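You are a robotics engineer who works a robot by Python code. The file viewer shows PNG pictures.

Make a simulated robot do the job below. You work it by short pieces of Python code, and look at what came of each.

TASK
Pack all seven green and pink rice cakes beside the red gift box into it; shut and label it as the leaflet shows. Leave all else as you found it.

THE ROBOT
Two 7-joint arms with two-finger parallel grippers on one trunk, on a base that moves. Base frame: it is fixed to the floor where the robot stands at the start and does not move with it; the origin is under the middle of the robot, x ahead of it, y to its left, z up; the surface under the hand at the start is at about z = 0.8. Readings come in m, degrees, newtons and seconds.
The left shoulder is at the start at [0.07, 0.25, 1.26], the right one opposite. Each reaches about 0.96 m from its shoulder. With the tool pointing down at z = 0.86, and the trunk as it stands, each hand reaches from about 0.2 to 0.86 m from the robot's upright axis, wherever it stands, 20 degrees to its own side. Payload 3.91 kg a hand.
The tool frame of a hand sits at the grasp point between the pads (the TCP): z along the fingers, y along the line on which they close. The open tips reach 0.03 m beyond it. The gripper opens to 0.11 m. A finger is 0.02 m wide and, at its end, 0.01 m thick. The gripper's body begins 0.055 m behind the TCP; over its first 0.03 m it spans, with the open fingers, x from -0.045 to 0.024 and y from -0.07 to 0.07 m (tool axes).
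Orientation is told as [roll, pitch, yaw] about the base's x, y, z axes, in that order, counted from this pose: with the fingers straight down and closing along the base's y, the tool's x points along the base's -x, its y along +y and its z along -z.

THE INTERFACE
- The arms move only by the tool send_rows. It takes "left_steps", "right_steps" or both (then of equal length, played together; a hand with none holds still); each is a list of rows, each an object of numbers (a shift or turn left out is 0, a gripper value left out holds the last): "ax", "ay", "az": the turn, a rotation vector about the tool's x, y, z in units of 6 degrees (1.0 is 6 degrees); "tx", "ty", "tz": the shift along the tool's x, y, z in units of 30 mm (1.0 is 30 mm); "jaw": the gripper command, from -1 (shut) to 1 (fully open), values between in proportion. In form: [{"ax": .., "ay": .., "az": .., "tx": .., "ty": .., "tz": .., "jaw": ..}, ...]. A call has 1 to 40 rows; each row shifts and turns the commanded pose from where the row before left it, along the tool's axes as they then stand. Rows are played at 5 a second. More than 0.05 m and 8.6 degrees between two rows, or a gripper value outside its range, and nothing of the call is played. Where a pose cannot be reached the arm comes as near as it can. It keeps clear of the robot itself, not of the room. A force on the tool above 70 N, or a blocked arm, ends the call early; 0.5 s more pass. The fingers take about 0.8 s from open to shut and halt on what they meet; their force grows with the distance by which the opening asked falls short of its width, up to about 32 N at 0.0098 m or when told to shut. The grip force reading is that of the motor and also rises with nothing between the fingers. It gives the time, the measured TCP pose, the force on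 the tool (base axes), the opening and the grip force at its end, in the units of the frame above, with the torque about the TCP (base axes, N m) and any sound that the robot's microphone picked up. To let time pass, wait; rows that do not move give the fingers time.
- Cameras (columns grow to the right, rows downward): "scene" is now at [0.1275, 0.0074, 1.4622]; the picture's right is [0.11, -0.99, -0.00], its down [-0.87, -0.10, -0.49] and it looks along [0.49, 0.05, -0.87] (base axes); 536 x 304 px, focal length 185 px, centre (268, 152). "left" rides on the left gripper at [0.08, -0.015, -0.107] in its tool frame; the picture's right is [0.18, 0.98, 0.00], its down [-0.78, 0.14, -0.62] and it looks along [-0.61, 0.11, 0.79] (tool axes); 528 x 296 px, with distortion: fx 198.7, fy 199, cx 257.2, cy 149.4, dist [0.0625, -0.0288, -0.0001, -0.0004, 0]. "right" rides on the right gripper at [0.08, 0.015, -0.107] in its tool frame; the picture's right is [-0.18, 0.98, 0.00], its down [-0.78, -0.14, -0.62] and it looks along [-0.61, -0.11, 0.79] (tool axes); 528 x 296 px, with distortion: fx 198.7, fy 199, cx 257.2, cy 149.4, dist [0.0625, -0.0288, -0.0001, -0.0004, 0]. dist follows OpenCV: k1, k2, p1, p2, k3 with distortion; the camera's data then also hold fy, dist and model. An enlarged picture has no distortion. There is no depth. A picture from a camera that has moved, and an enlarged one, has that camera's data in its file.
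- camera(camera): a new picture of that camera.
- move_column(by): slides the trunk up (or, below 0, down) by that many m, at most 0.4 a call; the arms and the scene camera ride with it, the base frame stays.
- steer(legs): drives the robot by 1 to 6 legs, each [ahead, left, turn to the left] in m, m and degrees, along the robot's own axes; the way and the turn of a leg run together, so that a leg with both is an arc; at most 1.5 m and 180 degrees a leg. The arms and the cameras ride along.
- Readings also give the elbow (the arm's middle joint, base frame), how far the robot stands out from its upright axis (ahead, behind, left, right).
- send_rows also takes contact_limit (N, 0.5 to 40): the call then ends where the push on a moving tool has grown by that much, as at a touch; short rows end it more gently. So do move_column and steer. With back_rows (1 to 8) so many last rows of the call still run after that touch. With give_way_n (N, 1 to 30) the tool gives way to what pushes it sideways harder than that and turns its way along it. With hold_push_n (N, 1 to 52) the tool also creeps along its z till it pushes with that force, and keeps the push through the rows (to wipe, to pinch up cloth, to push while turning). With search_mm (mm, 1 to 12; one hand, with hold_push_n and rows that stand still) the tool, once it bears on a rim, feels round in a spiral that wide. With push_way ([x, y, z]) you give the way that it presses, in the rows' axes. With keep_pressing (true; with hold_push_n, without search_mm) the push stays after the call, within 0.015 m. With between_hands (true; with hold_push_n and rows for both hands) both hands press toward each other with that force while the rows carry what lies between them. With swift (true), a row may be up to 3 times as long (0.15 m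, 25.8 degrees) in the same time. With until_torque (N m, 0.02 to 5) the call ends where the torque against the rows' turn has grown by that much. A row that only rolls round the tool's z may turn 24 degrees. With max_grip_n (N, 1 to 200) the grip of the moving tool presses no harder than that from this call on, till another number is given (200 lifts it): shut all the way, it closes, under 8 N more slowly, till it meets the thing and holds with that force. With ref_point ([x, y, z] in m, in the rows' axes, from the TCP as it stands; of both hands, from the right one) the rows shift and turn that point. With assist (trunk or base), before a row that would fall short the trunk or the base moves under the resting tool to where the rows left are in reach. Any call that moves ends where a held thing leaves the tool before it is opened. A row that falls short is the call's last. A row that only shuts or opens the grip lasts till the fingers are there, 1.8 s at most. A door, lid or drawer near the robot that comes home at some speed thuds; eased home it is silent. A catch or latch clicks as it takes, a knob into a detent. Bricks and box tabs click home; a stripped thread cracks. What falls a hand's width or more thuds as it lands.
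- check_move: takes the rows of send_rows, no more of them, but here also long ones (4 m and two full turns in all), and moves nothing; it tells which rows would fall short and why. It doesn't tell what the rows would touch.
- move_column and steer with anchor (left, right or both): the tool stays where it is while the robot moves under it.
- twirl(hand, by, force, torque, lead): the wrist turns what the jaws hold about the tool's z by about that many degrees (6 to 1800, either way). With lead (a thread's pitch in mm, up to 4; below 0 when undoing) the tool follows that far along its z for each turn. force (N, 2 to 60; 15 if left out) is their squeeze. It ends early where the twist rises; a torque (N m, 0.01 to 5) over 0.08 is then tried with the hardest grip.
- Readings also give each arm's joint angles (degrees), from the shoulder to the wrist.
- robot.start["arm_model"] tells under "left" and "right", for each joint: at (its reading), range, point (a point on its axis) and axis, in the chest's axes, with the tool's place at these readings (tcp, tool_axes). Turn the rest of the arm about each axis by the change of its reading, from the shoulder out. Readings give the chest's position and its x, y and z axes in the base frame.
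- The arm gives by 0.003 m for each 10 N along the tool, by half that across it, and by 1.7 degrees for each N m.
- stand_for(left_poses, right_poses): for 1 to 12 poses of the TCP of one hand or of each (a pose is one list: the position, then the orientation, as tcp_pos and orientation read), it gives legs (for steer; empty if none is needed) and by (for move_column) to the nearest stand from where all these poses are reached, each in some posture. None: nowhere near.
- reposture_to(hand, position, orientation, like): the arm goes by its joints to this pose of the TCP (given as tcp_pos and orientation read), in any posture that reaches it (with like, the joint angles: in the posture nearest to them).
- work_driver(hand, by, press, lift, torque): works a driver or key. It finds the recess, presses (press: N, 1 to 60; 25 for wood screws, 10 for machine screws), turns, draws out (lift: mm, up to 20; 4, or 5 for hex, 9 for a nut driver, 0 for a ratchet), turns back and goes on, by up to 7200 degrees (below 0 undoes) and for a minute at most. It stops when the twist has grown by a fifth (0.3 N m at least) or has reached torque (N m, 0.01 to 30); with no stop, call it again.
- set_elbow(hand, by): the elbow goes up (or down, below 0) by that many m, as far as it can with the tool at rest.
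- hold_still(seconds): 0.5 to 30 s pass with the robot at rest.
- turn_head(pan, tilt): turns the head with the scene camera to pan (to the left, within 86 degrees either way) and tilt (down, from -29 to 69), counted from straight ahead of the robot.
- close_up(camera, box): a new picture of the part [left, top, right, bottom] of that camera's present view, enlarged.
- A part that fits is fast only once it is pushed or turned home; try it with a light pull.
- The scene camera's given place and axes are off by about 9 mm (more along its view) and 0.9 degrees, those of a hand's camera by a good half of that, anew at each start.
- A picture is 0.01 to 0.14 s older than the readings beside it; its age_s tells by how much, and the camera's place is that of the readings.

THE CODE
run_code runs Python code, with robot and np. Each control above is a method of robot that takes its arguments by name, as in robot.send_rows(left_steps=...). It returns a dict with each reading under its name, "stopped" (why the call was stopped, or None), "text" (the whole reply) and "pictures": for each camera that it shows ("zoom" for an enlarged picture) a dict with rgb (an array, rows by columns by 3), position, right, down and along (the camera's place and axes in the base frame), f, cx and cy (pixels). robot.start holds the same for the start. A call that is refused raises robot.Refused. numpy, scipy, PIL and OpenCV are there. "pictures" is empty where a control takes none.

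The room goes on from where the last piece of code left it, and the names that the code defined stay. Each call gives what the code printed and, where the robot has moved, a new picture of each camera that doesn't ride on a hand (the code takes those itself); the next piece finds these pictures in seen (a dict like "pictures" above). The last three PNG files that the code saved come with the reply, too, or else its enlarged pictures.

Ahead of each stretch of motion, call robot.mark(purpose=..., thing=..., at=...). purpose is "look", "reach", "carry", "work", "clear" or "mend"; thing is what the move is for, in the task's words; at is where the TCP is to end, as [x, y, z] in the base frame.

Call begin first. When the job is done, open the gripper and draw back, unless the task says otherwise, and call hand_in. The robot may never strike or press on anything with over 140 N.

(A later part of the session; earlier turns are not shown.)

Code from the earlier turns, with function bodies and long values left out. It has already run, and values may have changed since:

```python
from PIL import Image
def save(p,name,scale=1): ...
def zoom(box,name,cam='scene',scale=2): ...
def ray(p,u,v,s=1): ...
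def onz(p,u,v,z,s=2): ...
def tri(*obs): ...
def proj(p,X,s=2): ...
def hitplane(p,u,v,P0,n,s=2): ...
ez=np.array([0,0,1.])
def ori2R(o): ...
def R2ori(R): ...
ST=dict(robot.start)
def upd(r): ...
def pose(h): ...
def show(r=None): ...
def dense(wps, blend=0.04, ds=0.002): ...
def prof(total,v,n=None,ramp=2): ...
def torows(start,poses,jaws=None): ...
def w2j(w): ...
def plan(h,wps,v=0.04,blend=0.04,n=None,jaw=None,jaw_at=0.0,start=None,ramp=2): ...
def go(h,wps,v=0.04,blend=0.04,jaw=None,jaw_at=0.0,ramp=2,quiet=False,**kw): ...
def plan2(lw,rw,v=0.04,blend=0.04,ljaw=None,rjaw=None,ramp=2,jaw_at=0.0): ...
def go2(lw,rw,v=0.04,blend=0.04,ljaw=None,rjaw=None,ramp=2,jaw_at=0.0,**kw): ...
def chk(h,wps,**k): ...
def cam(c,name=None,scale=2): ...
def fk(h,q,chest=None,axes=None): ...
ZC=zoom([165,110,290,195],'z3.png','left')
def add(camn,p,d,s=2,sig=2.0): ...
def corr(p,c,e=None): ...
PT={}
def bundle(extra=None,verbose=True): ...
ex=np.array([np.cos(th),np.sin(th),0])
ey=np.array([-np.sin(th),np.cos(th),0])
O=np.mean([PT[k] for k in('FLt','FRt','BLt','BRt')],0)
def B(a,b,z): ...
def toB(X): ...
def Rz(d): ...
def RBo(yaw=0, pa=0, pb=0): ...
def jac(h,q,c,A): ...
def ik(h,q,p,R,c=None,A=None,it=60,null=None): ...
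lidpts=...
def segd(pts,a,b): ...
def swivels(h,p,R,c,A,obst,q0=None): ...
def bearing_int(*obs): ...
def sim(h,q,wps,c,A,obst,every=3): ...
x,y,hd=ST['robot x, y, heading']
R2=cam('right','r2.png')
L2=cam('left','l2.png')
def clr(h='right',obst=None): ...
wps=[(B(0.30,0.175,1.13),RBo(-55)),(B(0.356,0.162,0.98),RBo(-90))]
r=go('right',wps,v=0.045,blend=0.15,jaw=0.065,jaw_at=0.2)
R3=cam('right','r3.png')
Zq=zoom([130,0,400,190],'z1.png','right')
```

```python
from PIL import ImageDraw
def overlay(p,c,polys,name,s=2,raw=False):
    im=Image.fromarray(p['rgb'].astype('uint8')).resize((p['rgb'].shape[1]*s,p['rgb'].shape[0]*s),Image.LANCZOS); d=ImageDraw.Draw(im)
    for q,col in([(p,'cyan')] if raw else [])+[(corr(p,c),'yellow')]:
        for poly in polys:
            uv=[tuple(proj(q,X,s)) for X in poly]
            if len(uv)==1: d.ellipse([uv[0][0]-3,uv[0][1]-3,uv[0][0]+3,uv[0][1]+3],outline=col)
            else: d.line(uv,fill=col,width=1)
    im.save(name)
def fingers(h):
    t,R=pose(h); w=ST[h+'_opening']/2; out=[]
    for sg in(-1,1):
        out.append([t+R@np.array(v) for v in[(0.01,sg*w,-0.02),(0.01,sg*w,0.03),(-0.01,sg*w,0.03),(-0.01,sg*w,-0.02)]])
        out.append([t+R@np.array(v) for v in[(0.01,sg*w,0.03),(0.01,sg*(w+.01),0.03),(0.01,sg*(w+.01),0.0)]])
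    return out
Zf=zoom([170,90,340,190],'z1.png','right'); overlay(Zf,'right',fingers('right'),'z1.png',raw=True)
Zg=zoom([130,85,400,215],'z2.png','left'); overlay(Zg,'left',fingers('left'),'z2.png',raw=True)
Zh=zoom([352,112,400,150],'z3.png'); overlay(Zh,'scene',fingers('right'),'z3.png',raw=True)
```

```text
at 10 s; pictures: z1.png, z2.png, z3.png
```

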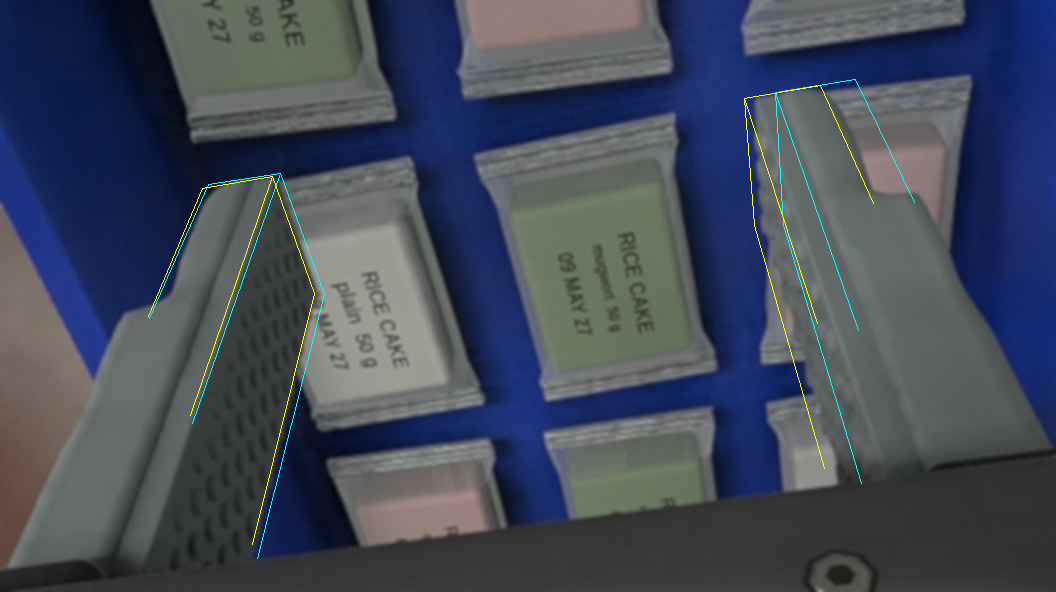

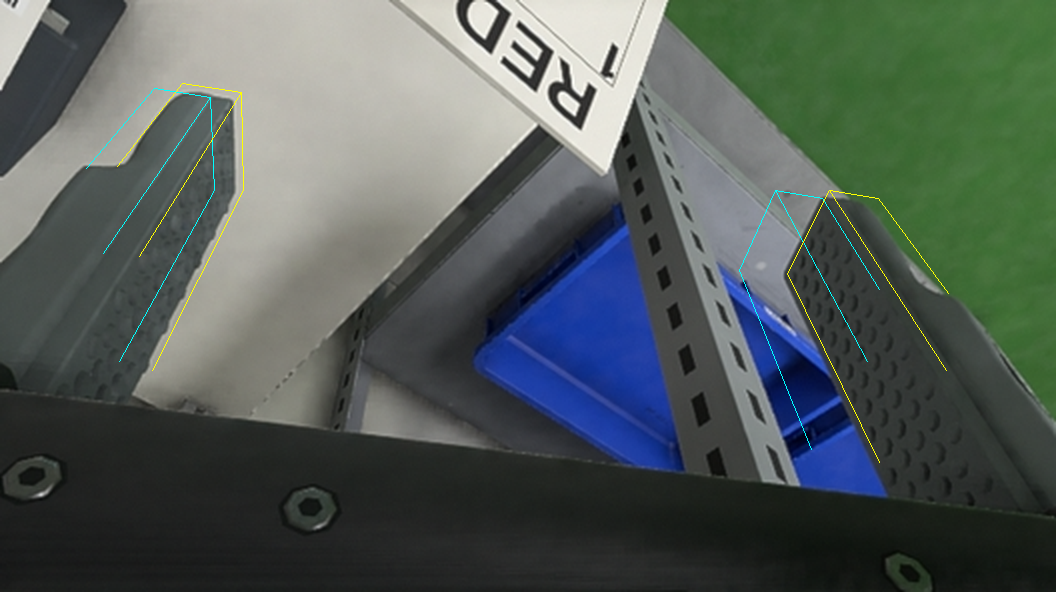

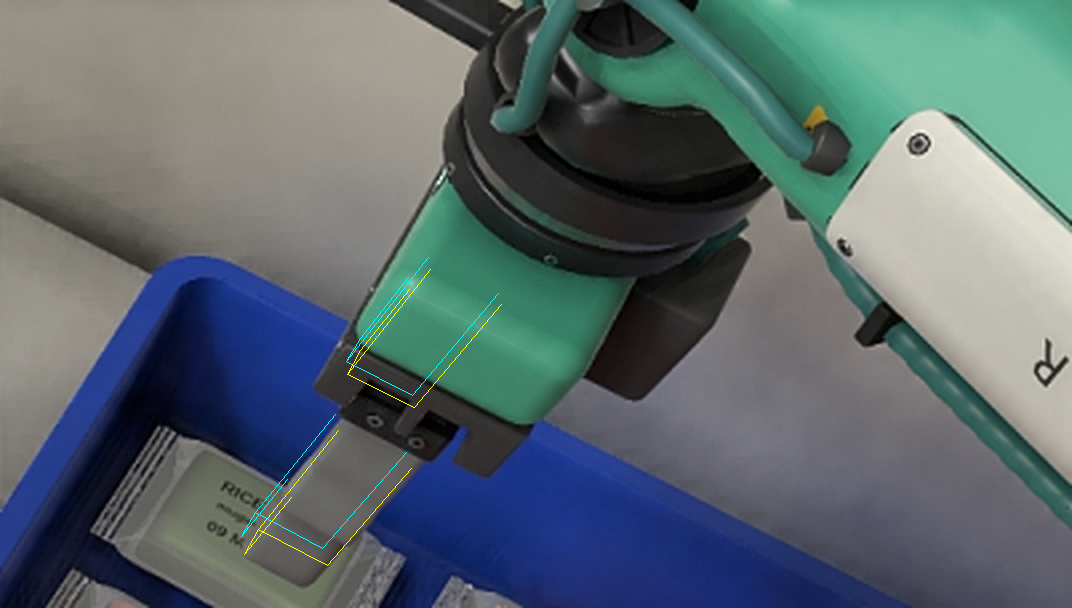

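```python
robot.mark(purpose='reach',thing='pink rice cake',at=B(0.359,0.157,0.838).round(3).tolist())
r=upd(robot.set_elbow(hand='right',by=0.08)); show(r); clr()
q=sim('right',np.array(ST['right_joint angles']),[(B(0.359,0.157,0.838),RBo(-92.5))],None,None,lidpts,2)
```

```text
stopped: None
left [0.4342, 0.5349, 1.1842] [0.1, 0.0, 41.3] F [0.1, 0.6, -0.4] open 0.11 g 0.1 elb [0.0972, 0.5995, 1.2256] q [47.6, 28.4, -46.3, 106.0, 56.7, -115.4, 55.3]
right [0.8477, 0.187, 0.9815] [0.2, 0.0, -79.4] F [-0.9, -0.7, 0.1] open 0.065 g 0.1 elb [0.7116, -0.1318, 1.3104] q [59.8, 46.1, -84.5, 73.2, -106.0, 68.1, -30.1]
  | robot x, y, heading: [0.1206, 0.0466, 41.2]
B tcp [0.3547 0.1611 0.9815] elbow [ 0.1632 -0.1279  1.3104] clearance 0.156 chest [0.126, 0.0525, 1.4588]
[0.35 0.16 0.97] [  59.   45.  -85.   72. -106.   67.  -30.] err 0.000 0.0 elb [ 0.16 -0.12  1.31] clr 0.150
[0.36 0.16 0.91] [  55.   40.  -85.   62. -106.   62.  -33.] err 0.000 0.0 elb [ 0.15 -0.1   1.28] clr 0.120
[0.36 0.16 0.85] [  51.   34.  -85.   49. -105.   57.  -39.] err 0.000 0.0 elb [ 0.14 -0.06  1.25] clr 0.085
[0.36 0.16 0.84] [  51.   32.  -85.   46. -104.   56.  -40.] err 0.000 0.0 elb [ 0.14 -0.05  1.24] clr 0.078
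at 12 s; pictures: scene
```

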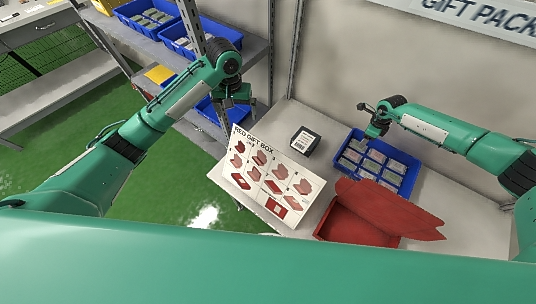

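```python
r=go('right',[(B(0.359,0.157,0.868),RBo(-92.5))],v=0.035); clr()
Zq2=zoom([130,40,400,192],'z1.png','right')
t,R=pose('right')
overlay(Zq2,'right',[[p+ez*(0.815-(t[2]-0.03)) for p in f[:2]+f[1:3]][1:] for f in fingers('right')],'z1.png')
```

```text
stopped: None
left [0.4341, 0.535, 1.1842] [0.1, 0.0, 41.3] F [-0.6, -0.1, -1.2] open 0.11 g 0.1 elb [0.0972, 0.5995, 1.2256] q [47.6, 28.4, -46.3, 106.0, 56.7, -115.4, 55.3]
right [0.8516, 0.1854, 0.8685] [-0.2, 0.0, -82.4] F [0.5, -0.4, -0.4] open 0.065 g 0.1 elb [0.6858, -0.0869, 1.2576] q [52.4, 36.7, -84.6, 54.5, -105.7, 58.7, -35.6]
  | right joints allow a turn about the tool's z of: [210.0, -130.0]
  | robot x, y, heading: [0.1207, 0.0466, 41.2]
B tcp [0.3582 0.1589 0.8685] elbow [ 0.146  -0.079   1.2576] clearance 0.096 chest [0.1259, 0.0526, 1.4588]
at 13 s; pictures: scene, z1.png
```

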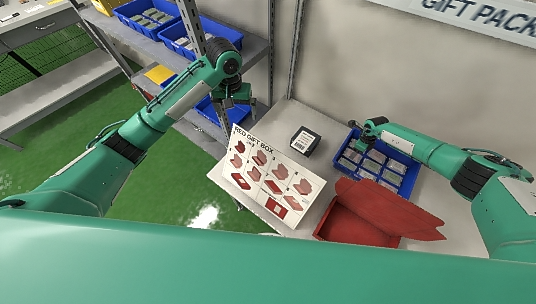

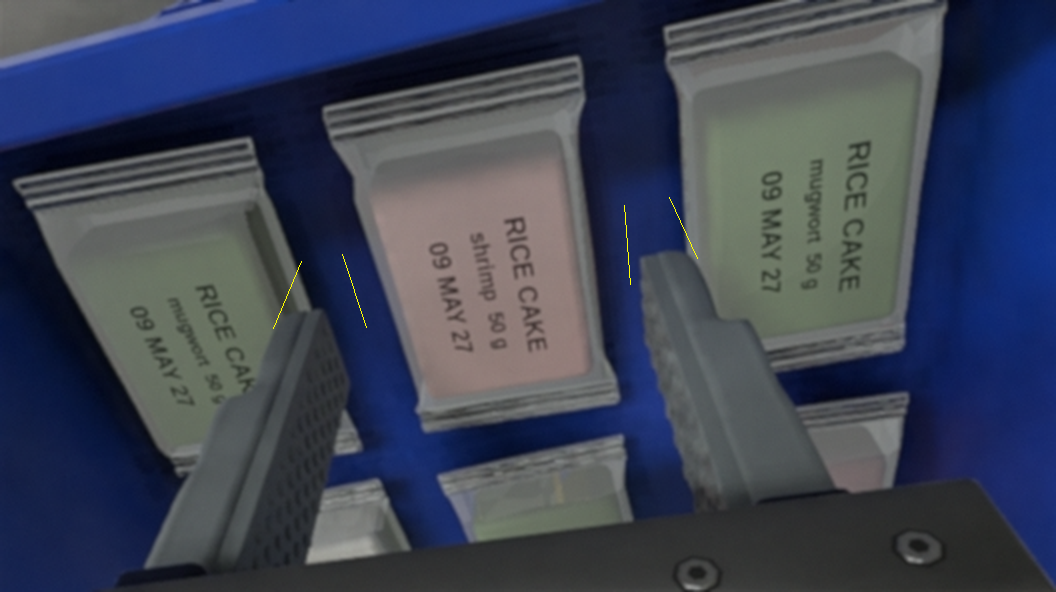

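```python
add('right',Zq2,dict(MLnl=(323,107),MLfl=(579,56),MLfr=(619,403),MLnr=(424,433),MMnl=(437,474),MMfl=(624,434)),sig=4)
r=go('right',[(B(0.359,0.158,0.838),RBo(-92.5))],v=0.012,contact_limit=5); clr()
if not r['stopped']:
    r=upd(robot.send_rows(right_steps=[dict(jaw=-1)],max_grip_n=8)); show(r)
R4=cam('right','r4.png')
```

```text
stopped: None
left [0.4341, 0.5349, 1.1843] [0.1, 0.0, 41.3] F [-0.6, 0.4, 0.1] open 0.11 g 0.2 elb [0.0972, 0.5995, 1.2256] q [47.6, 28.4, -46.3, 106.0, 56.7, -115.4, 55.3]
right [0.8546, 0.1853, 0.8377] [0.1, 0.3, -81.8] F [0.5, 0.0, 0.4] open 0.065 g 0.0 elb [0.6736, -0.067, 1.2428] q [50.5, 33.1, -84.2, 47.2, -104.6, 55.6, -40.1]
  | right joints allow a turn about the tool's z of: [210.0, -130.0]
  | robot x, y, heading: [0.1207, 0.0466, 41.2]
B tcp [0.3611 0.1582 0.8377] elbow [ 0.1376 -0.0573  1.2428] clearance 0.078 chest [0.1259, 0.0525, 1.4588]
stopped: None
left [0.4338, 0.5349, 1.1843] [0.0, 0.0, 41.3] F [-0.2, 0.2, -0.1] open 0.11 g 0.0 elb [0.0972, 0.5995, 1.2256] q [47.6, 28.4, -46.3, 106.0, 56.7, -115.4, 55.3]
right [0.8549, 0.1849, 0.8381] [0.2, -0.1, -81.9] F [-1.0, 0.6, 1.3] open 0.0535 g 9.4 elb [0.6755, -0.0659, 1.2395] q [50.6, 33.0, -84.3, 47.1, -104.8, 55.8, -40.0]
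  | right joints allow a turn about the tool's z of: [210.0, -130.0]
  | robot x, y, heading: [0.1207, 0.0466, 41.2]
at 16 s; pictures: scene, r4.png
```

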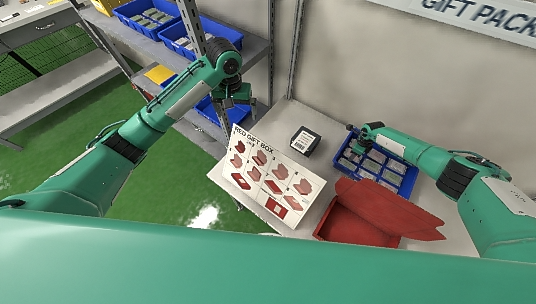

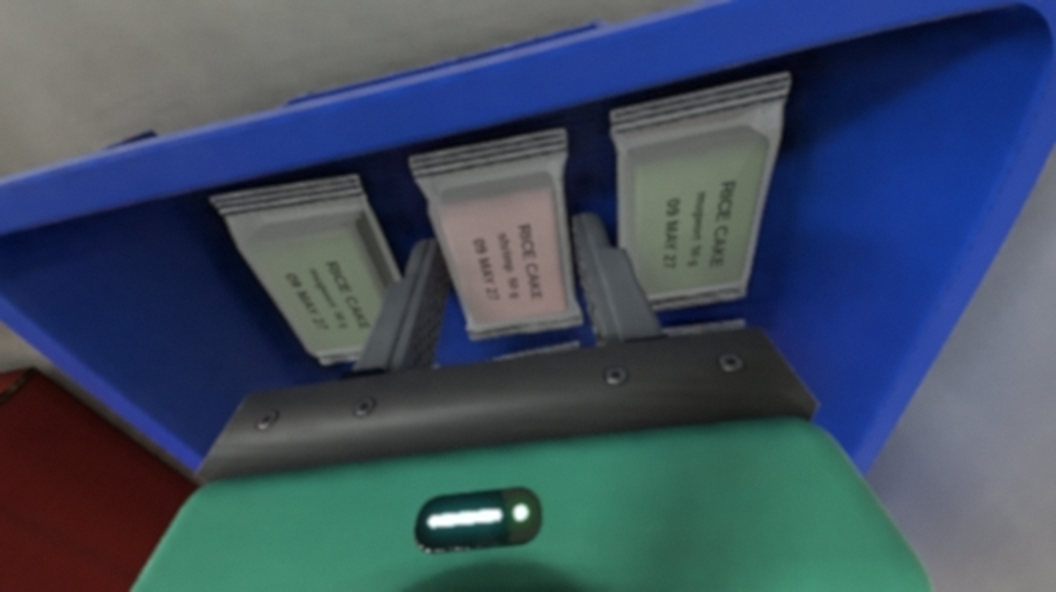

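```python
from scipy.spatial import cKDTree
def boxpts(x,y,z,st=0.01):
    g=[np.linspace(a,b,max(2,int(abs(b-a)/st)+1)) for a,b in(x,y,z)]; P=np.array(np.meshgrid(*g)).reshape(3,-1).T
    m=np.zeros(len(P),bool)
    for k in range(3): m|=(P[:,k]==g[k][0])|(P[:,k]==g[k][-1])
    return P[m]
def handpts(h,w=0.06,held=True,fing=True):
    s=1 if h=='right' else -1; L=[boxpts((-.045,.024),(-.07,.07),(-.105,-.055)),boxpts((.06,.10),(s*.015-.02,s*.015+.02),(-.135,-.09)),boxpts((.03,.09),(-.012,.03) if s>0 else (-.03,.012),(-.15,-.125)),boxpts((-.08,-.04),(-.03,.03),(-.15,-.085))]
    L.append(np.array([(0.047*np.cos(a),0.047*np.sin(a),z) for a in np.linspace(0,6.28,24) for z in np.arange(-.23,-.10,.01)]))
    if fing:
      for sg in(-1,1): L+=[boxpts((-.01,.01),(sg*w/2,sg*(w/2+.01)),(0,.03),.005),boxpts((-.01,.01),(sg*w/2,sg*(w/2+.02)),(-.055,0),.007)]
    if held: L.append(boxpts((-.045,.045),(-.027,.027),(.012,.035)))
    return np.vstack(L)
def BP(P): return O+np.array(P)@np.array([ex,ey,ez])
lidD=BP(np.vstack([boxpts((.098,.101),(-.131,.125),(.858,1.10),.006),boxpts((.098,.101),(-.18,.173),(.90,1.035),.006)]))
leafD=BP([(-0.124+0.152*t,b,0.81+0.254*t) for b in np.linspace(.209,.70,60) for t in np.linspace(0,1,36)])
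wallsD=BP(np.vstack([boxpts((-.094,-.091),(-.143,.136),(.80,.86),.005),boxpts((-.094,.1),(.125,.136),(.80,.86),.005),boxpts((-.094,.1),(-.143,-.132),(.80,.86),.005),boxpts((.097,.1),(-.143,.136),(.80,.86),.005)]))
binD=BP(np.vstack([boxpts((.229,.239),(-.118,.23),(.865,.873),.005),boxpts((.472,.482),(-.118,.23),(.865,.873),.005),boxpts((.229,.482),(-.118,-.108),(.865,.873),.005),boxpts((.229,.482),(.22,.23),(.865,.873),.005)]))
TREES=dict(lid=cKDTree(lidD),leaf=cKDTree(leafD),walls=cKDTree(wallsD),bin=cKDTree(binD))
def sim2(h,wps,q=None,held=True,w=0.056,every=0,blend=0.08,v=0.045,start=None,trees=None,c=None,A=None):
    trees=trees or TREES
    q=np.array(ST[h+'_joint angles'] if q is None else q,float); st=start or pose(h); rows,poses=plan(h,wps,v,blend,start=st); HP=handpts(h,w,held)
    best={k:(9,None) for k in list(trees)+['arm']}; trav=0; emax=0; qs=[]; Lp=0; p0=st[0]
    obst=np.vstack([trees[k].data[::7] for k in trees if k in('lid','leaf')])
    for i,(p,Q) in enumerate(poses):
        q2,e,ea,P=ik(h,q,p,Q,c,A); trav+=np.abs(q2-q).max(); q=q2; emax=max(emax,e); qs.append(q); Lp+=np.linalg.norm(p-p0); p0=p
        for k,T in trees.items():
            d=T.query(p+HP@Q.T)[0].min()
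            if d<best[k][0]: best[k]=(round(d,3),toB(p).round(2).tolist())
        d=min(segd(obst,P[3],P[5])-0.05,segd(obst,P[1],P[3])-0.065)
        if d<best['arm'][0]: best['arm']=(round(d,3),toB(p).round(2).tolist())
        if every and (i%every==0 or i==len(poses)-1): print('   ',toB(p).round(2),q.round(0),'e%.3f'%e,'elb',toB(P[3]).round(2))
    qs=np.array(qs); print(len(rows),'rows, len %.2f travel %.0f err %.3f'%(Lp,trav,emax),'qmin',qs.min(0).round(0),'qmax',qs.max(0).round(0)); print('  ',{k:(float(v[0]),v[1]) for k,v in best.items()})
    return q
Rg=RBo(-90)
tgt=B(0.022,0.045,0.875)
wA=[(B(0.359,0.158,0.97),Rg),(B(0.12,-0.34,1.0),Rg),(B(-0.03,-0.25,0.98),Rg),(B(0.0,0.045,0.95),Rg),(tgt,Rg)]
wB=[(B(0.359,0.158,0.95),Rg),(B(0.2,0.17,1.16),Rg),(B(0.0,0.15,1.16),Rg),(B(0.0,0.045,1.0),Rg),(tgt,Rg)]
for w in(wA,wB):
    sim2('right',w,every=3); chk('right',w,v=0.045,blend=0.08)
```

```text
[0.36 0.16 0.85] [  52.   34.  -84.   49. -105.   57.  -39.] e0.000 elb [ 0.14 -0.06  1.25]
    [0.35 0.14 0.95] [  57.   46.  -84.   70. -106.   66.  -32.] e0.000 elb [ 0.16 -0.13  1.3 ]
    [0.3  0.04 0.98] [  54.   63.  -85.   89. -107.   63.  -30.] e0.000 elb [ 0.12 -0.23  1.34]
    [ 0.24 -0.08  0.98] [  48.   79.  -87.  100. -106.   54.  -33.] e0.000 elb [ 0.07 -0.32  1.4 ]
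    [ 0.19 -0.2   0.99] [  42.   93.  -92.  104. -103.   42.  -43.] e0.000 elb [ 0.01 -0.37  1.46]
    [ 0.13 -0.31  1.  ] [ 37. 103. -99. 104. -94.  28. -57.] e0.000 elb [-0.03 -0.38  1.51]
    [ 0.03 -0.28  0.99] [  37.  106. -110.  116. -125.   22.  -28.] e0.000 elb [-0.05 -0.39  1.53]
    [-0.02 -0.18  0.97] [  49.   98. -124.  127. -152.   35.    3.] e0.000 elb [-0.02 -0.38  1.48]
    [-0.01 -0.05  0.96] [  53.   79. -121.  130. -150.   51.   17.] e0.000 elb [ 0.06 -0.32  1.4 ]
    [0.01 0.04 0.92] [  54.   61. -117.  121. -145.   56.   24.] e0.000 elb [ 0.12 -0.23  1.33]
    [0.02 0.05 0.88] [  51.   58. -117.  114. -145.   51.   23.] e0.000 elb [ 0.12 -0.22  1.31]
30 rows, len 1.15 travel 197 err 0.000 qmin [  34.   34. -124.   49. -153.   21.  -57.] qmax [ 57. 106. -84. 130. -94.  66.  24.]
   {'lid': (0.006, [0.02, 0.05, 0.88]), 'leaf': (0.064, [0.01, 0.04, 0.92]), 'walls': (0.031, [0.02, 0.05, 0.88]), 'bin': (0.017, [0.36, 0.16, 0.88]), 'arm': (0.008, [0.02, 0.05, 0.88])}
30 every row is in reach
    [0.36 0.16 0.85] [  52.   34.  -84.   49. -105.   57.  -39.] e0.000 elb [ 0.14 -0.06  1.25]
    [0.34 0.16 0.97] [  58.   46.  -85.   73. -107.   67.  -29.] e0.000 elb [ 0.16 -0.13  1.31]
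    [0.26 0.17 1.07] [  64.   55.  -84.   99. -107.   77.  -14.] e0.000 elb [ 0.16 -0.18  1.35]
    [0.17 0.17 1.15] [  67.   59.  -82.  119. -106.   86.    0.] e0.000 elb [ 0.15 -0.2   1.38]
    [0.04 0.15 1.16] [  64.   59.  -84.  138. -111.   88.   19.] e0.000 elb [ 0.15 -0.2   1.36]
    [-0.    0.1   1.08] [  53.   65.  -93.  141. -128.   81.   21.] e0.000 elb [ 0.12 -0.25  1.34]
    [0.01 0.05 0.96] [  42.   67.  -99.  128. -142.   64.   17.] e0.000 elb [ 0.09 -0.27  1.33]
    [0.02 0.05 0.88] [  38.   60. -101.  114. -145.   56.   15.] e0.000 elb [ 0.09 -0.24  1.29]
22 rows, len 0.85 travel 140 err 0.000 qmin [  38.   34. -101.   49. -145.   56.  -39.] qmax [  67.   68.  -82.  142. -105.   88.   23.]
   {'lid': (0.006, [0.02, 0.05, 0.88]), 'leaf': (0.046, [0.0, 0.12, 1.12]), 'walls': (0.031, [0.02, 0.05, 0.88]), 'bin': (0.017, [0.36, 0.16, 0.88]), 'arm': (0.013, [0.02, 0.05, 0.88])}
22 every row is in reach
at 16 s; pictures: scene
```

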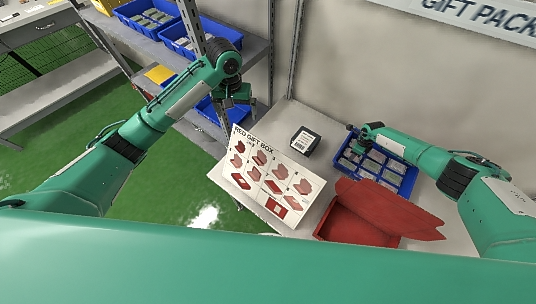

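```python
t,R=pose('right'); c4=corr(R4,'right')
for u,v in[(198,472),(245,393),(762,328),(817,408),(205,487),(815,420)]:
    print((u,v),'on x=.024',R.T@(hitplane(c4,u,v,t+R@[0.024,0,0],R[:,0])-t),'on z=-.055',R.T@(hitplane(c4,u,v,t+R@[0,0,-0.055],R[:,2])-t))
Zk=zoom([320,110,420,175],'z1.png')
overlay(Zk,'scene',[[t+R@np.array(v) for v in[(.024,-.07,-.055),(-.045,-.07,-.055),(-.045,.07,-.055),(.024,.07,-.055),(.024,-.07,-.055)]]],'z1.png')
wB=[(B(0.359,0.158,0.95),Rg),(B(0.2,0.17,1.16),Rg),(B(-0.01,0.15,1.16),Rg),(B(0.0,0.045,1.0),RBo(-90,0,-5)),(B(0.024,0.043,0.875),RBo(-90,0,-6)),(B(0.024,0.043,0.838),RBo(-90,0,-6))]
sim2('right',wB)
```

```text
(198, 472) on x=.024 [ 0.024  -0.0516 -0.0749] on z=-.055 [-0.0056 -0.0857 -0.055 ]
(245, 393) on x=.024 [ 0.024  -0.0527 -0.057 ] on z=-.055 [ 0.0219 -0.0552 -0.055 ]
(762, 328) on x=.024 [ 0.024  0.054 -0.058] on z=-.055 [ 0.0209  0.056  -0.055 ]
(817, 408) on x=.024 [ 0.024   0.0533 -0.076 ] on z=-.055 [-0.0082  0.0736 -0.055 ]
(205, 487) on x=.024 [ 0.024  -0.0482 -0.078 ] on z=-.055 [-0.0131 -0.0888 -0.055 ]
(815, 420) on x=.024 [ 0.024   0.0519 -0.078 ] on z=-.055 [-0.0132  0.0744 -0.055 ]
23 rows, len 0.89 travel 153 err 0.000 qmin [  35.   34. -103.   49. -156.   55.  -39.] qmax [  67.   67.  -82.  143. -105.   89.   25.]
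   {'lid': (0.01, [0.02, 0.04, 0.85]), 'leaf': (0.045, [-0.0, 0.13, 1.12]), 'walls': (0.025, [0.02, 0.04, 0.85]), 'bin': (0.017, [0.36, 0.16, 0.88]), 'arm': (0.016, [0.02, 0.04, 0.84])}
at 16 s; pictures: z1.png
```

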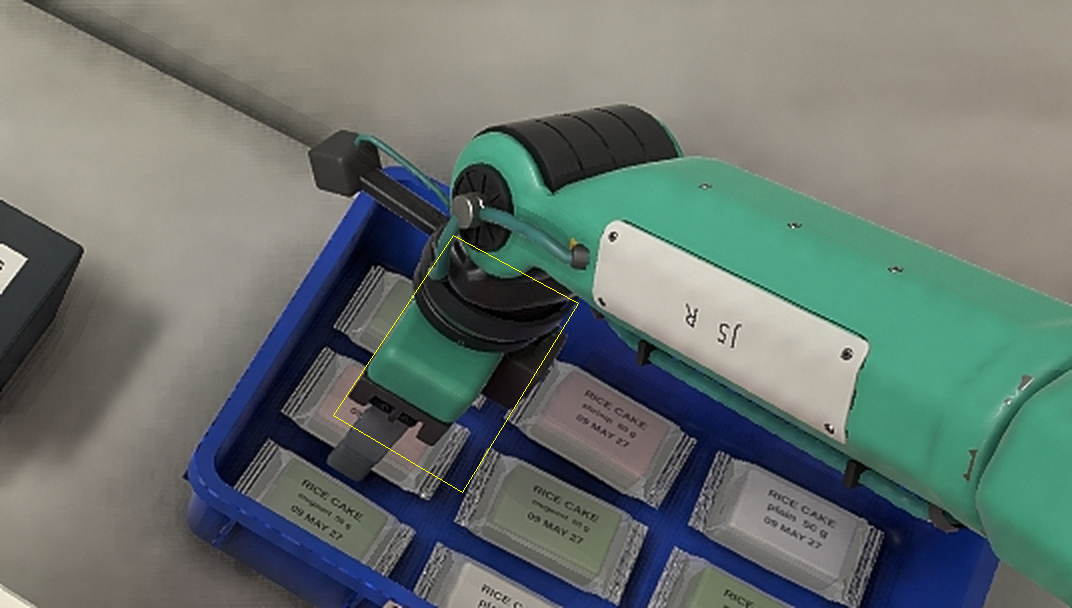

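```python
robot.mark(purpose='carry',thing='pink rice cake into the red gift box',at=B(0.024,0.043,0.839).round(3).tolist())
Rp=RBo(-90,0,-7)
wB=[(B(0.359,0.158,0.95),Rg),(B(0.2,0.17,1.165),Rg),(B(-0.005,0.15,1.165),Rg),(B(0.005,0.05,1.0),RBo(-90,0,-5)),(B(0.020,0.043,0.90),Rp)]
r=go('right',wB,v=0.045,blend=0.08); clr()
R5=cam('right','r5.png'); Zk=zoom([280,150,480,262],'z1.png')
```

```text
stopped: stopped in row 8 (right hand): the held thing left the tool; the commanded pose is now the measured one
left [0.4366, 0.536, 1.1839] [0.1, 0.1, 41.3] F [0.6, 1.2, 0.5] open 0.11 g 0.1 elb [0.0989, 0.5969, 1.2273] q [47.6, 28.4, -46.4, 105.8, 56.7, -115.3, 55.2]
right [0.7887, 0.1769, 1.0365] [0.3, 0.2, -79.6] F [0.3, -0.6, 0.6] open 0.0332 g 0.1 elb [0.7148, -0.1709, 1.3422] q [62.1, 53.0, -84.7, 91.5, -107.9, 73.1, -18.7]
  | right joints allow a turn about the tool's z of: [190.0, -150.0]
  | robot x, y, heading: [0.1206, 0.0466, 41.2]
  | stopped in row 8 (right hand): the held thing left the tool; the commanded pose is now the measured one
B tcp [0.2948 0.1618 1.0365] elbow [ 0.1593 -0.1669  1.3422] clearance 0.172 chest [0.1273, 0.0536, 1.4591]
at 20 s; pictures: scene, r5.png, z1.png
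```

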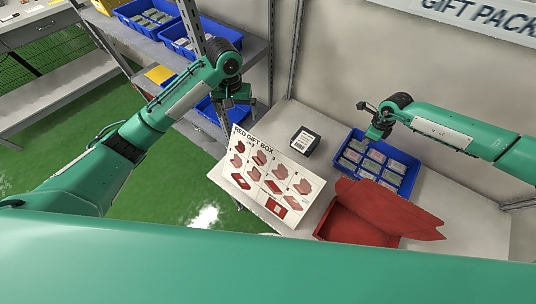

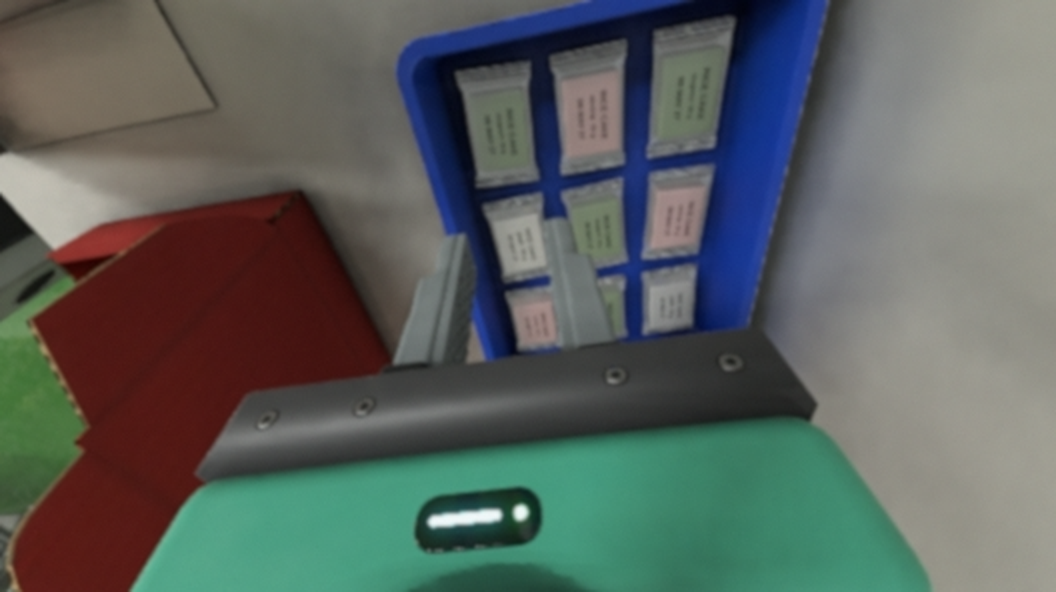

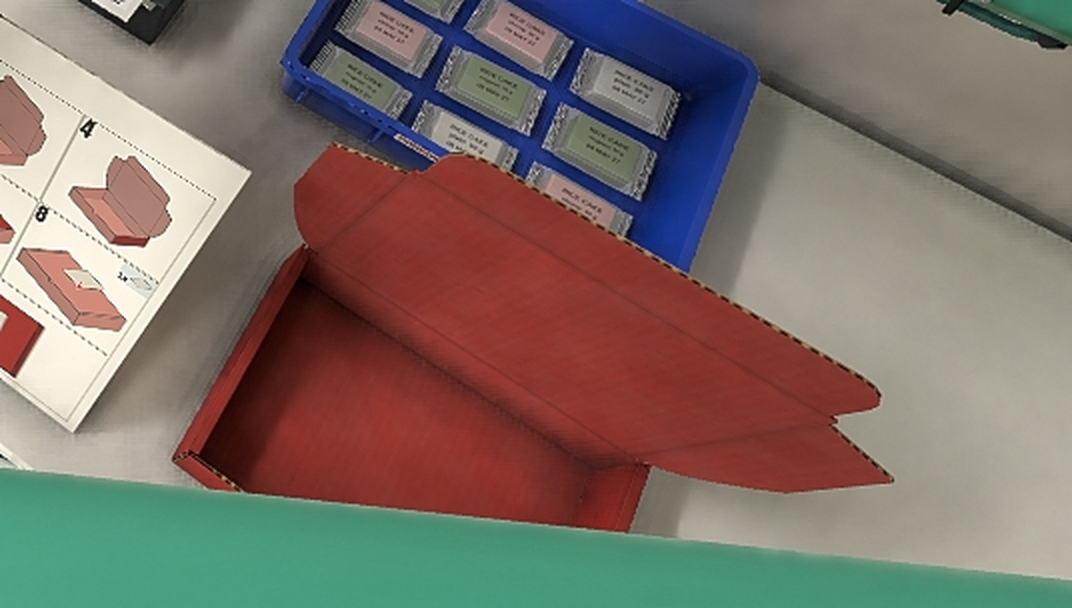

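```python
Zq3=zoom([210,0,390,110],'z1.png','right')
overlay(Zq3,'right',[[PT[k] for k in('MLnl','MLfl','MLfr','MLnr','MLnl')],[PT[k] for k in('FLnl','FLfl','FLfr','FLnr','FLnl')]],'z1.png')
Image.fromarray(R4['rgb'][50:190,170:340].astype('uint8')).resize((1020,840),Image.BICUBIC).save('z2.png')
bundle(lambda P,E:[(P[n][2]-P['FLb'][2])/0.002 for n in('FRb','tabFR','dspBotR')],False)
for k in('MLnl','MLfl','MLfr','MLnr','FLb','dspBotR','tMM','tNL'): print(k,toB(PT[k]))
```

```text
scene [ 0.0008 -9.8339 13.3027] [0.1062 0.3027 0.8536]
left [-7.7432 -0.6184  6.6398] [ 0.1101 -0.0416  0.0529]
right [ 2.0131  0.7137 -7.8588] [-0.0344  0.4399  0.2292]
MLnl [0.3341 0.2022 0.8138]
MLfl [0.3878 0.1998 0.8132]
MLfr [0.3842 0.1118 0.8137]
MLnr [0.33   0.1141 0.8151]
FLb [-0.0932  0.1367  0.8011]
dspBotR [0.219  0.3359 0.8015]
tMM [0.3692 0.0544 0.8228]
tNL [0.2961 0.1566 0.8246]
at 20 s; pictures: z1.png, z2.png
```

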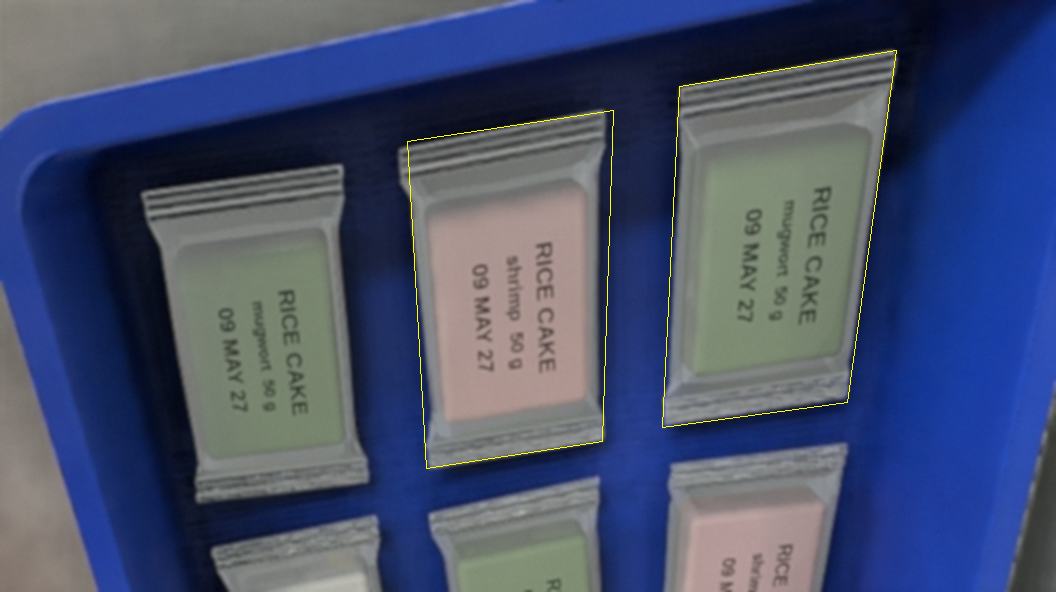

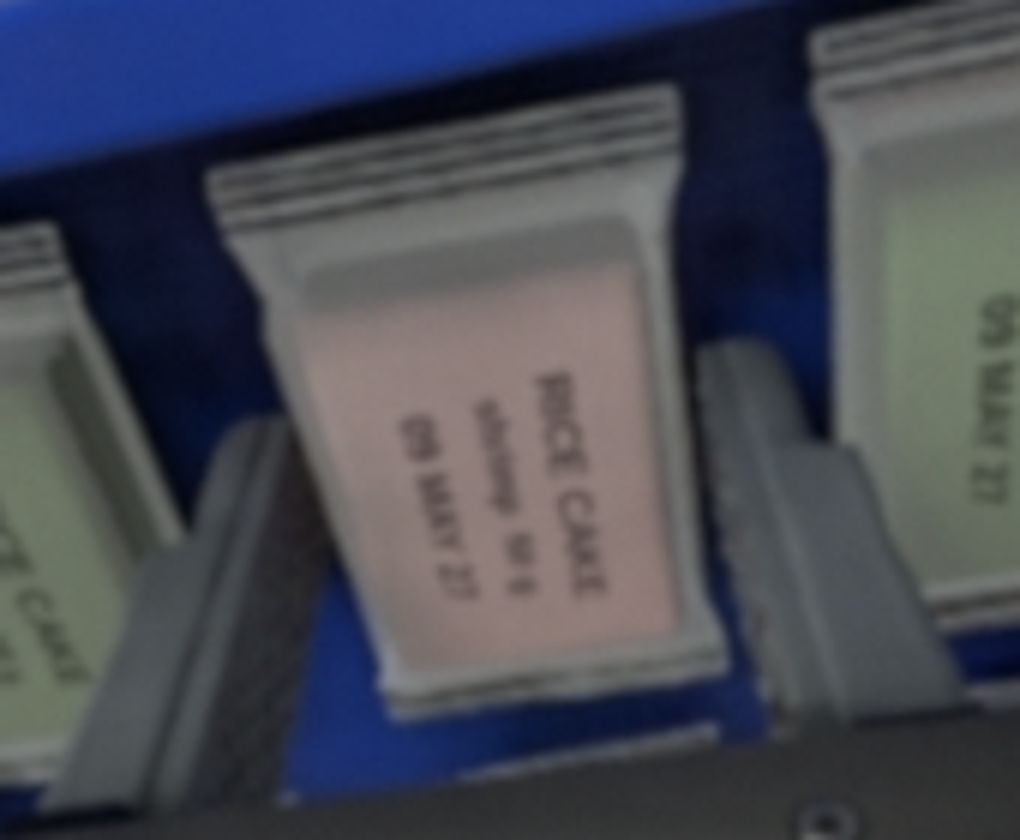

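```python
robot.mark(purpose='mend',thing='pink rice cake',at=B(0.3585,0.156,0.836).round(3).tolist())
r=go('right',[(B(0.3585,0.156,0.92),RBo(-92)),(B(0.3585,0.156,0.862),RBo(-92))],v=0.04,blend=0.06,jaw=0.066,quiet=True); clr()
r=go('right',[(B(0.3585,0.156,0.836),RBo(-92))],v=0.012,contact_limit=4,quiet=True); clr(); print(r['stopped'],ST['right_ft_force'])
r=upd(robot.send_rows(right_steps=[dict(jaw=-1),{},{}],max_grip_n=16)); show(r)
Zq4=zoom([170,50,340,190],'z1.png','right'); print(robot.camera(camera='right')['text'])
```

```text
B tcp [0.358  0.1557 0.8617] elbow [ 0.1452 -0.0774  1.2573] clearance 0.095 chest [0.127, 0.0525, 1.461]
B tcp [0.3566 0.1562 0.8367] elbow [ 0.1353 -0.0575  1.241 ] clearance 0.079 chest [0.1269, 0.0527, 1.461]
None [-1.3, -0.1, -0.5]
stopped: None
left [0.4348, 0.5345, 1.1846] [0.1, 0.0, 41.3] F [-0.9, 0.1, 0.7] open 0.11 g 0.0 elb [0.0956, 0.5986, 1.2248] q [47.6, 28.4, -46.4, 106.0, 56.7, -115.4, 55.3]
right [0.851, 0.1812, 0.8364] [-0.1, -0.2, -81.6] F [0.4, -0.1, 0.5] open 0.0535 g 14.7 elb [0.6735, -0.0683, 1.241] q [50.4, 33.3, -84.6, 47.7, -104.9, 55.6, -39.6]
  | right joints allow a turn about the tool's z of: [210.0, -130.0]
  | robot x, y, heading: [0.1207, 0.0466, 41.2]
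taken
at 25 s; pictures: scene, z1.png
```

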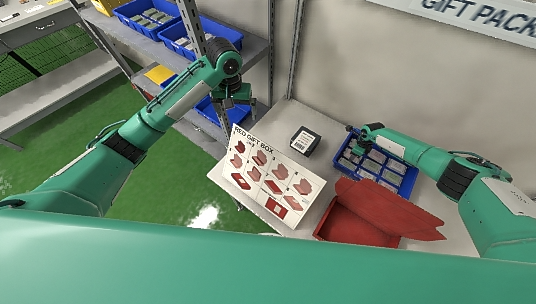

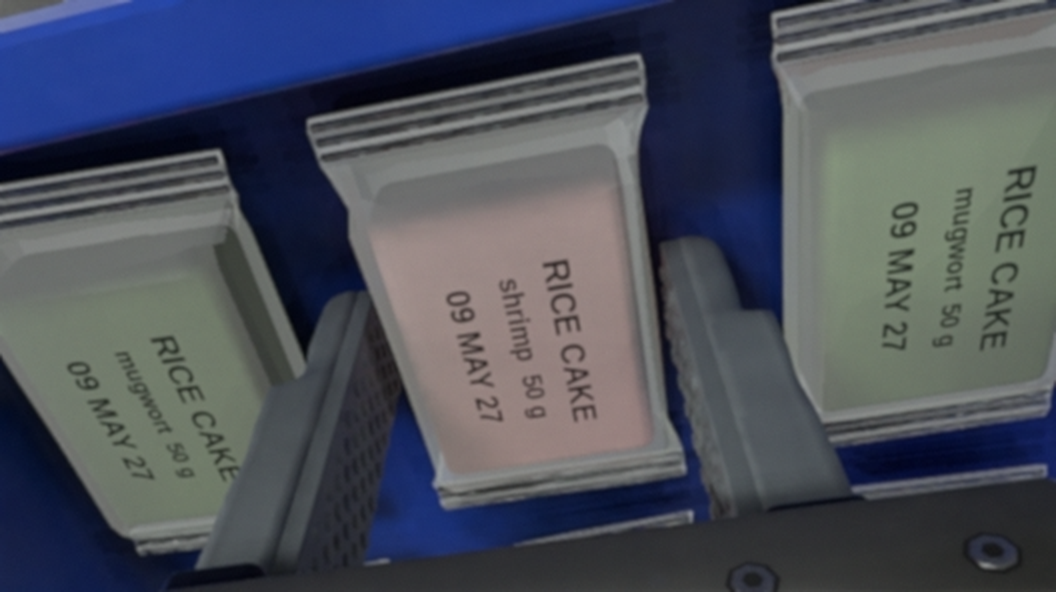

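```python
robot.mark(purpose='carry',thing='pink rice cake into the red gift box',at=B(0.024,0.043,0.839).round(3).tolist())
t,R=pose('right')
r=go('right',[(t+[0,0,0.035],R)],v=0.012); clr()
Zq5=zoom([170,50,340,190],'z1.png','right')
```

```text
stopped: None
left [0.4349, 0.5344, 1.1846] [0.1, 0.0, 41.3] F [-0.4, -0.5, 0.4] open 0.11 g 0.1 elb [0.0956, 0.5986, 1.2248] q [47.6, 28.4, -46.4, 106.0, 56.7, -115.4, 55.3]
right [0.8506, 0.1815, 0.8728] [-0.1, -0.2, -81.6] F [-0.6, 0.4, -1.1] open 0.0535 g 14.3 elb [0.6852, -0.0909, 1.2593] q [52.6, 37.4, -84.9, 55.7, -106.0, 58.8, -35.6]
  | right joints allow a turn about the tool's z of: [210.0, -130.0]
  | robot x, y, heading: [0.1207, 0.0466, 41.2]
B tcp [0.3565 0.1552 0.8728] elbow [ 0.1447 -0.0829  1.2593] clearance 0.101 chest [0.127, 0.0526, 1.4609]
at 27 s; pictures: scene, z1.png
```

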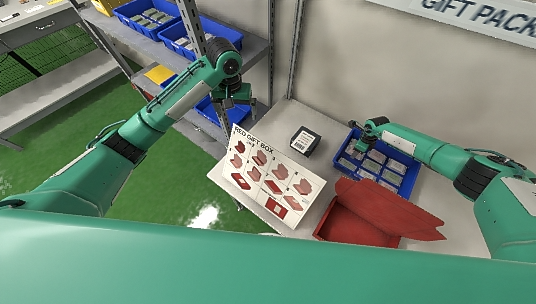

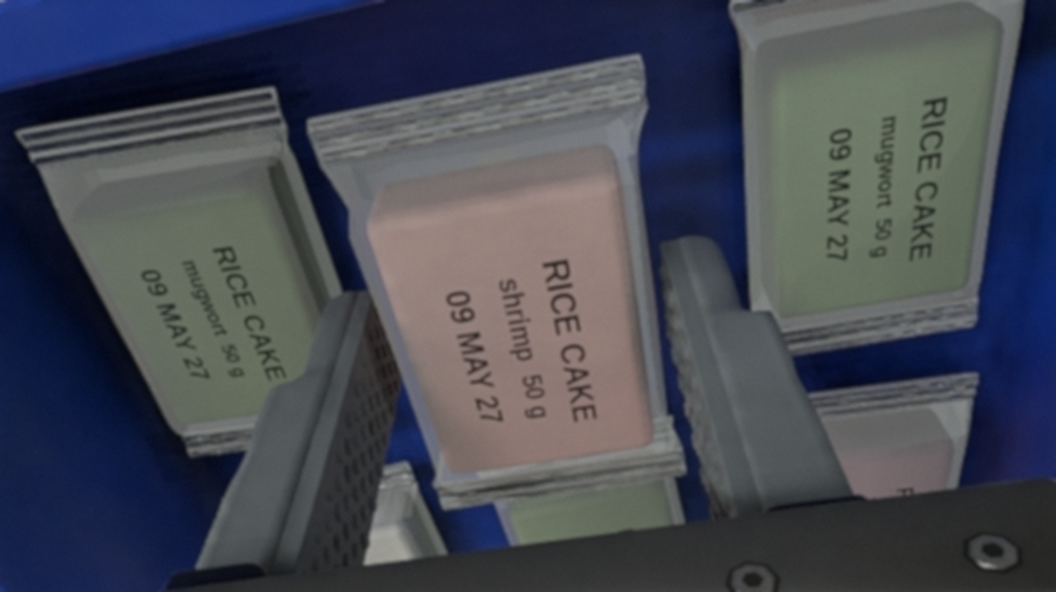

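```python
wB=[(B(0.355,0.156,0.96),Rg),(B(0.2,0.17,1.165),Rg),(B(-0.005,0.15,1.165),Rg),(B(0.005,0.05,1.0),RBo(-90,0,-5)),(B(0.020,0.043,0.90),Rp)]
r=go('right',wB,v=0.035,blend=0.08,ramp=3); clr()
R5=cam('right','r5.png'); Zk=zoom([280,150,480,262],'z1.png')
```

```text
stopped: None
left [0.435, 0.5343, 1.1846] [0.1, 0.0, 41.3] F [0.4, 0.1, -0.1] open 0.11 g 0.0 elb [0.0965, 0.5958, 1.2287] q [47.7, 28.3, -46.3, 105.7, 56.7, -115.4, 55.2]
right [0.54, 0.0114, 0.9001] [7.0, 0.0, -79.6] F [0.4, 0.2, -0.9] open 0.0535 g 14.3 elb [0.6599, -0.265, 1.2944] q [38.7, 61.5, -102.8, 119.8, -155.3, 61.6, 23.5]
  | right joints allow a turn about the tool's z of: [190.0, -220.0]
  | robot x, y, heading: [0.1207, 0.0466, 41.2]
B tcp [0.0203 0.044  0.9001] elbow [ 0.0884 -0.2495  1.2944] clearance 0.039 chest [0.1239, 0.0515, 1.4595]
at 33 s; pictures: scene, r5.png, z1.png
```

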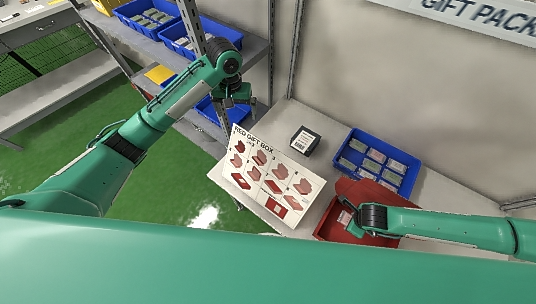

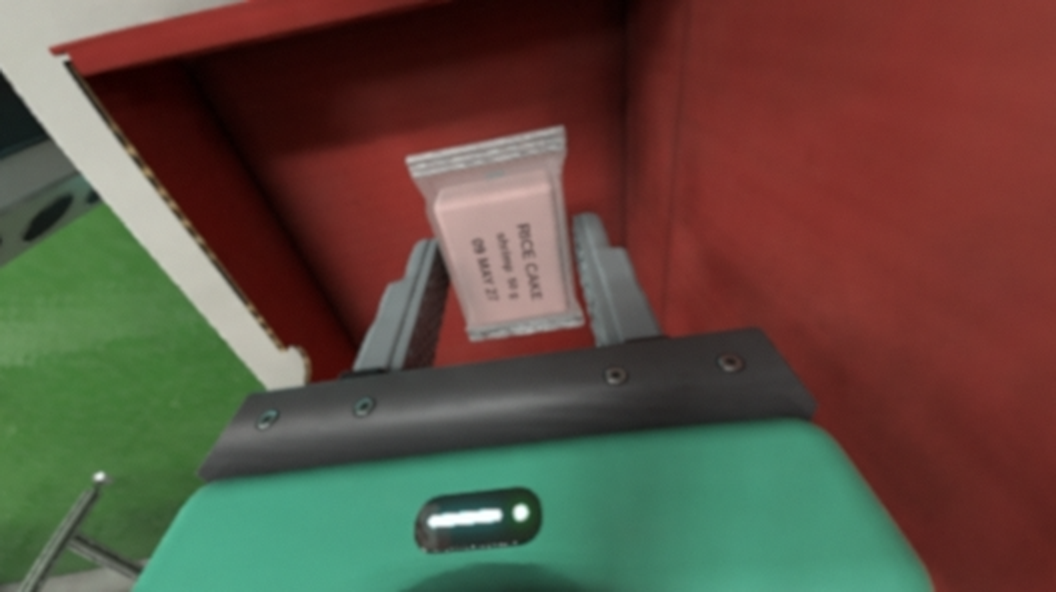

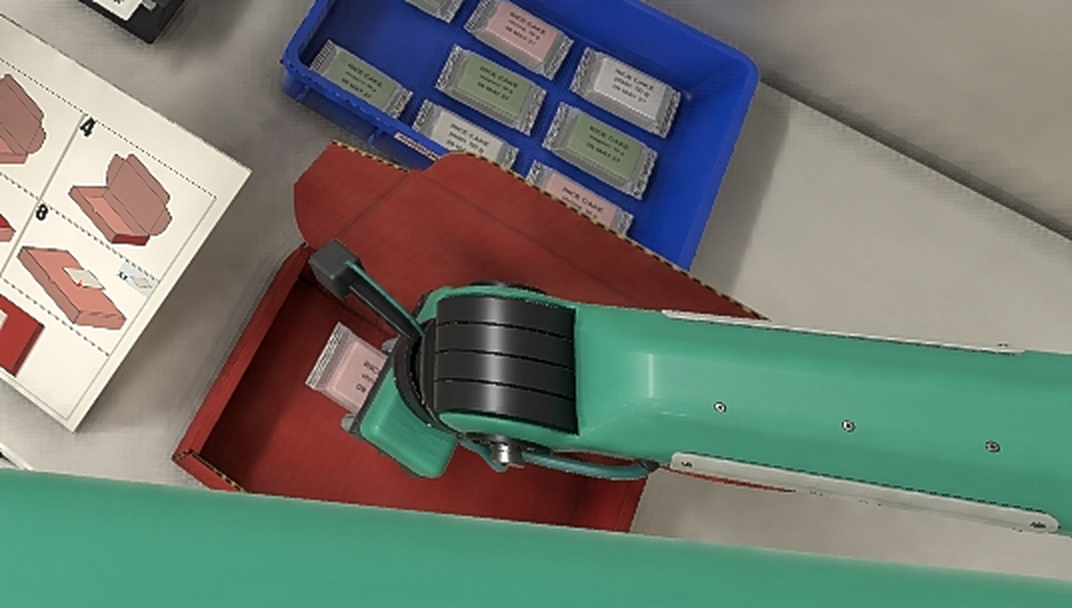

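```python
def brief(r,h='right'):
    print(r['stopped'],'| B',toB(ST[h+'_tcp_pos']),'ori',ST[h+'_orientation'],'F',ST[h+'_ft_force'],'w',ST[h+'_opening'],'g',ST[h+'_grasp_force'],'elb',toB(ST[h+'_elbow']).round(2),[l for l in r['text'].split('\n') if 'sound' in l.lower() or 'click' in l.lower() or 'thud' in l.lower()])
r=go('right',[(B(0.027,0.043,0.848),Rp)],v=0.025,quiet=True); brief(r)
r=go('right',[(B(0.028,0.043,0.834),Rp)],v=0.004,contact_limit=2.5,quiet=True,ramp=0); brief(r)
R6=cam('right','r6.png')
```

```text
None | B [0.0278 0.042  0.845 ] ori [7.0, 0.0, -79.6] F [-0.4, 0.2, -0.5] w 0.0535 g 14.5 elb [ 0.09 -0.23  1.27] []
stopped in row 3 (right hand): the force on the tool changed by as much as was asked; the commanded pose now lies on the row's line, as far along as the tool got | B [0.0268 0.0446 0.8367] ori [7.0, 0.0, -79.6] F [-0.3, 0.4, 0.5] w 0.0535 g 14.0 elb [ 0.08 -0.23  1.26] []
at 35 s; pictures: scene, r6.png
```

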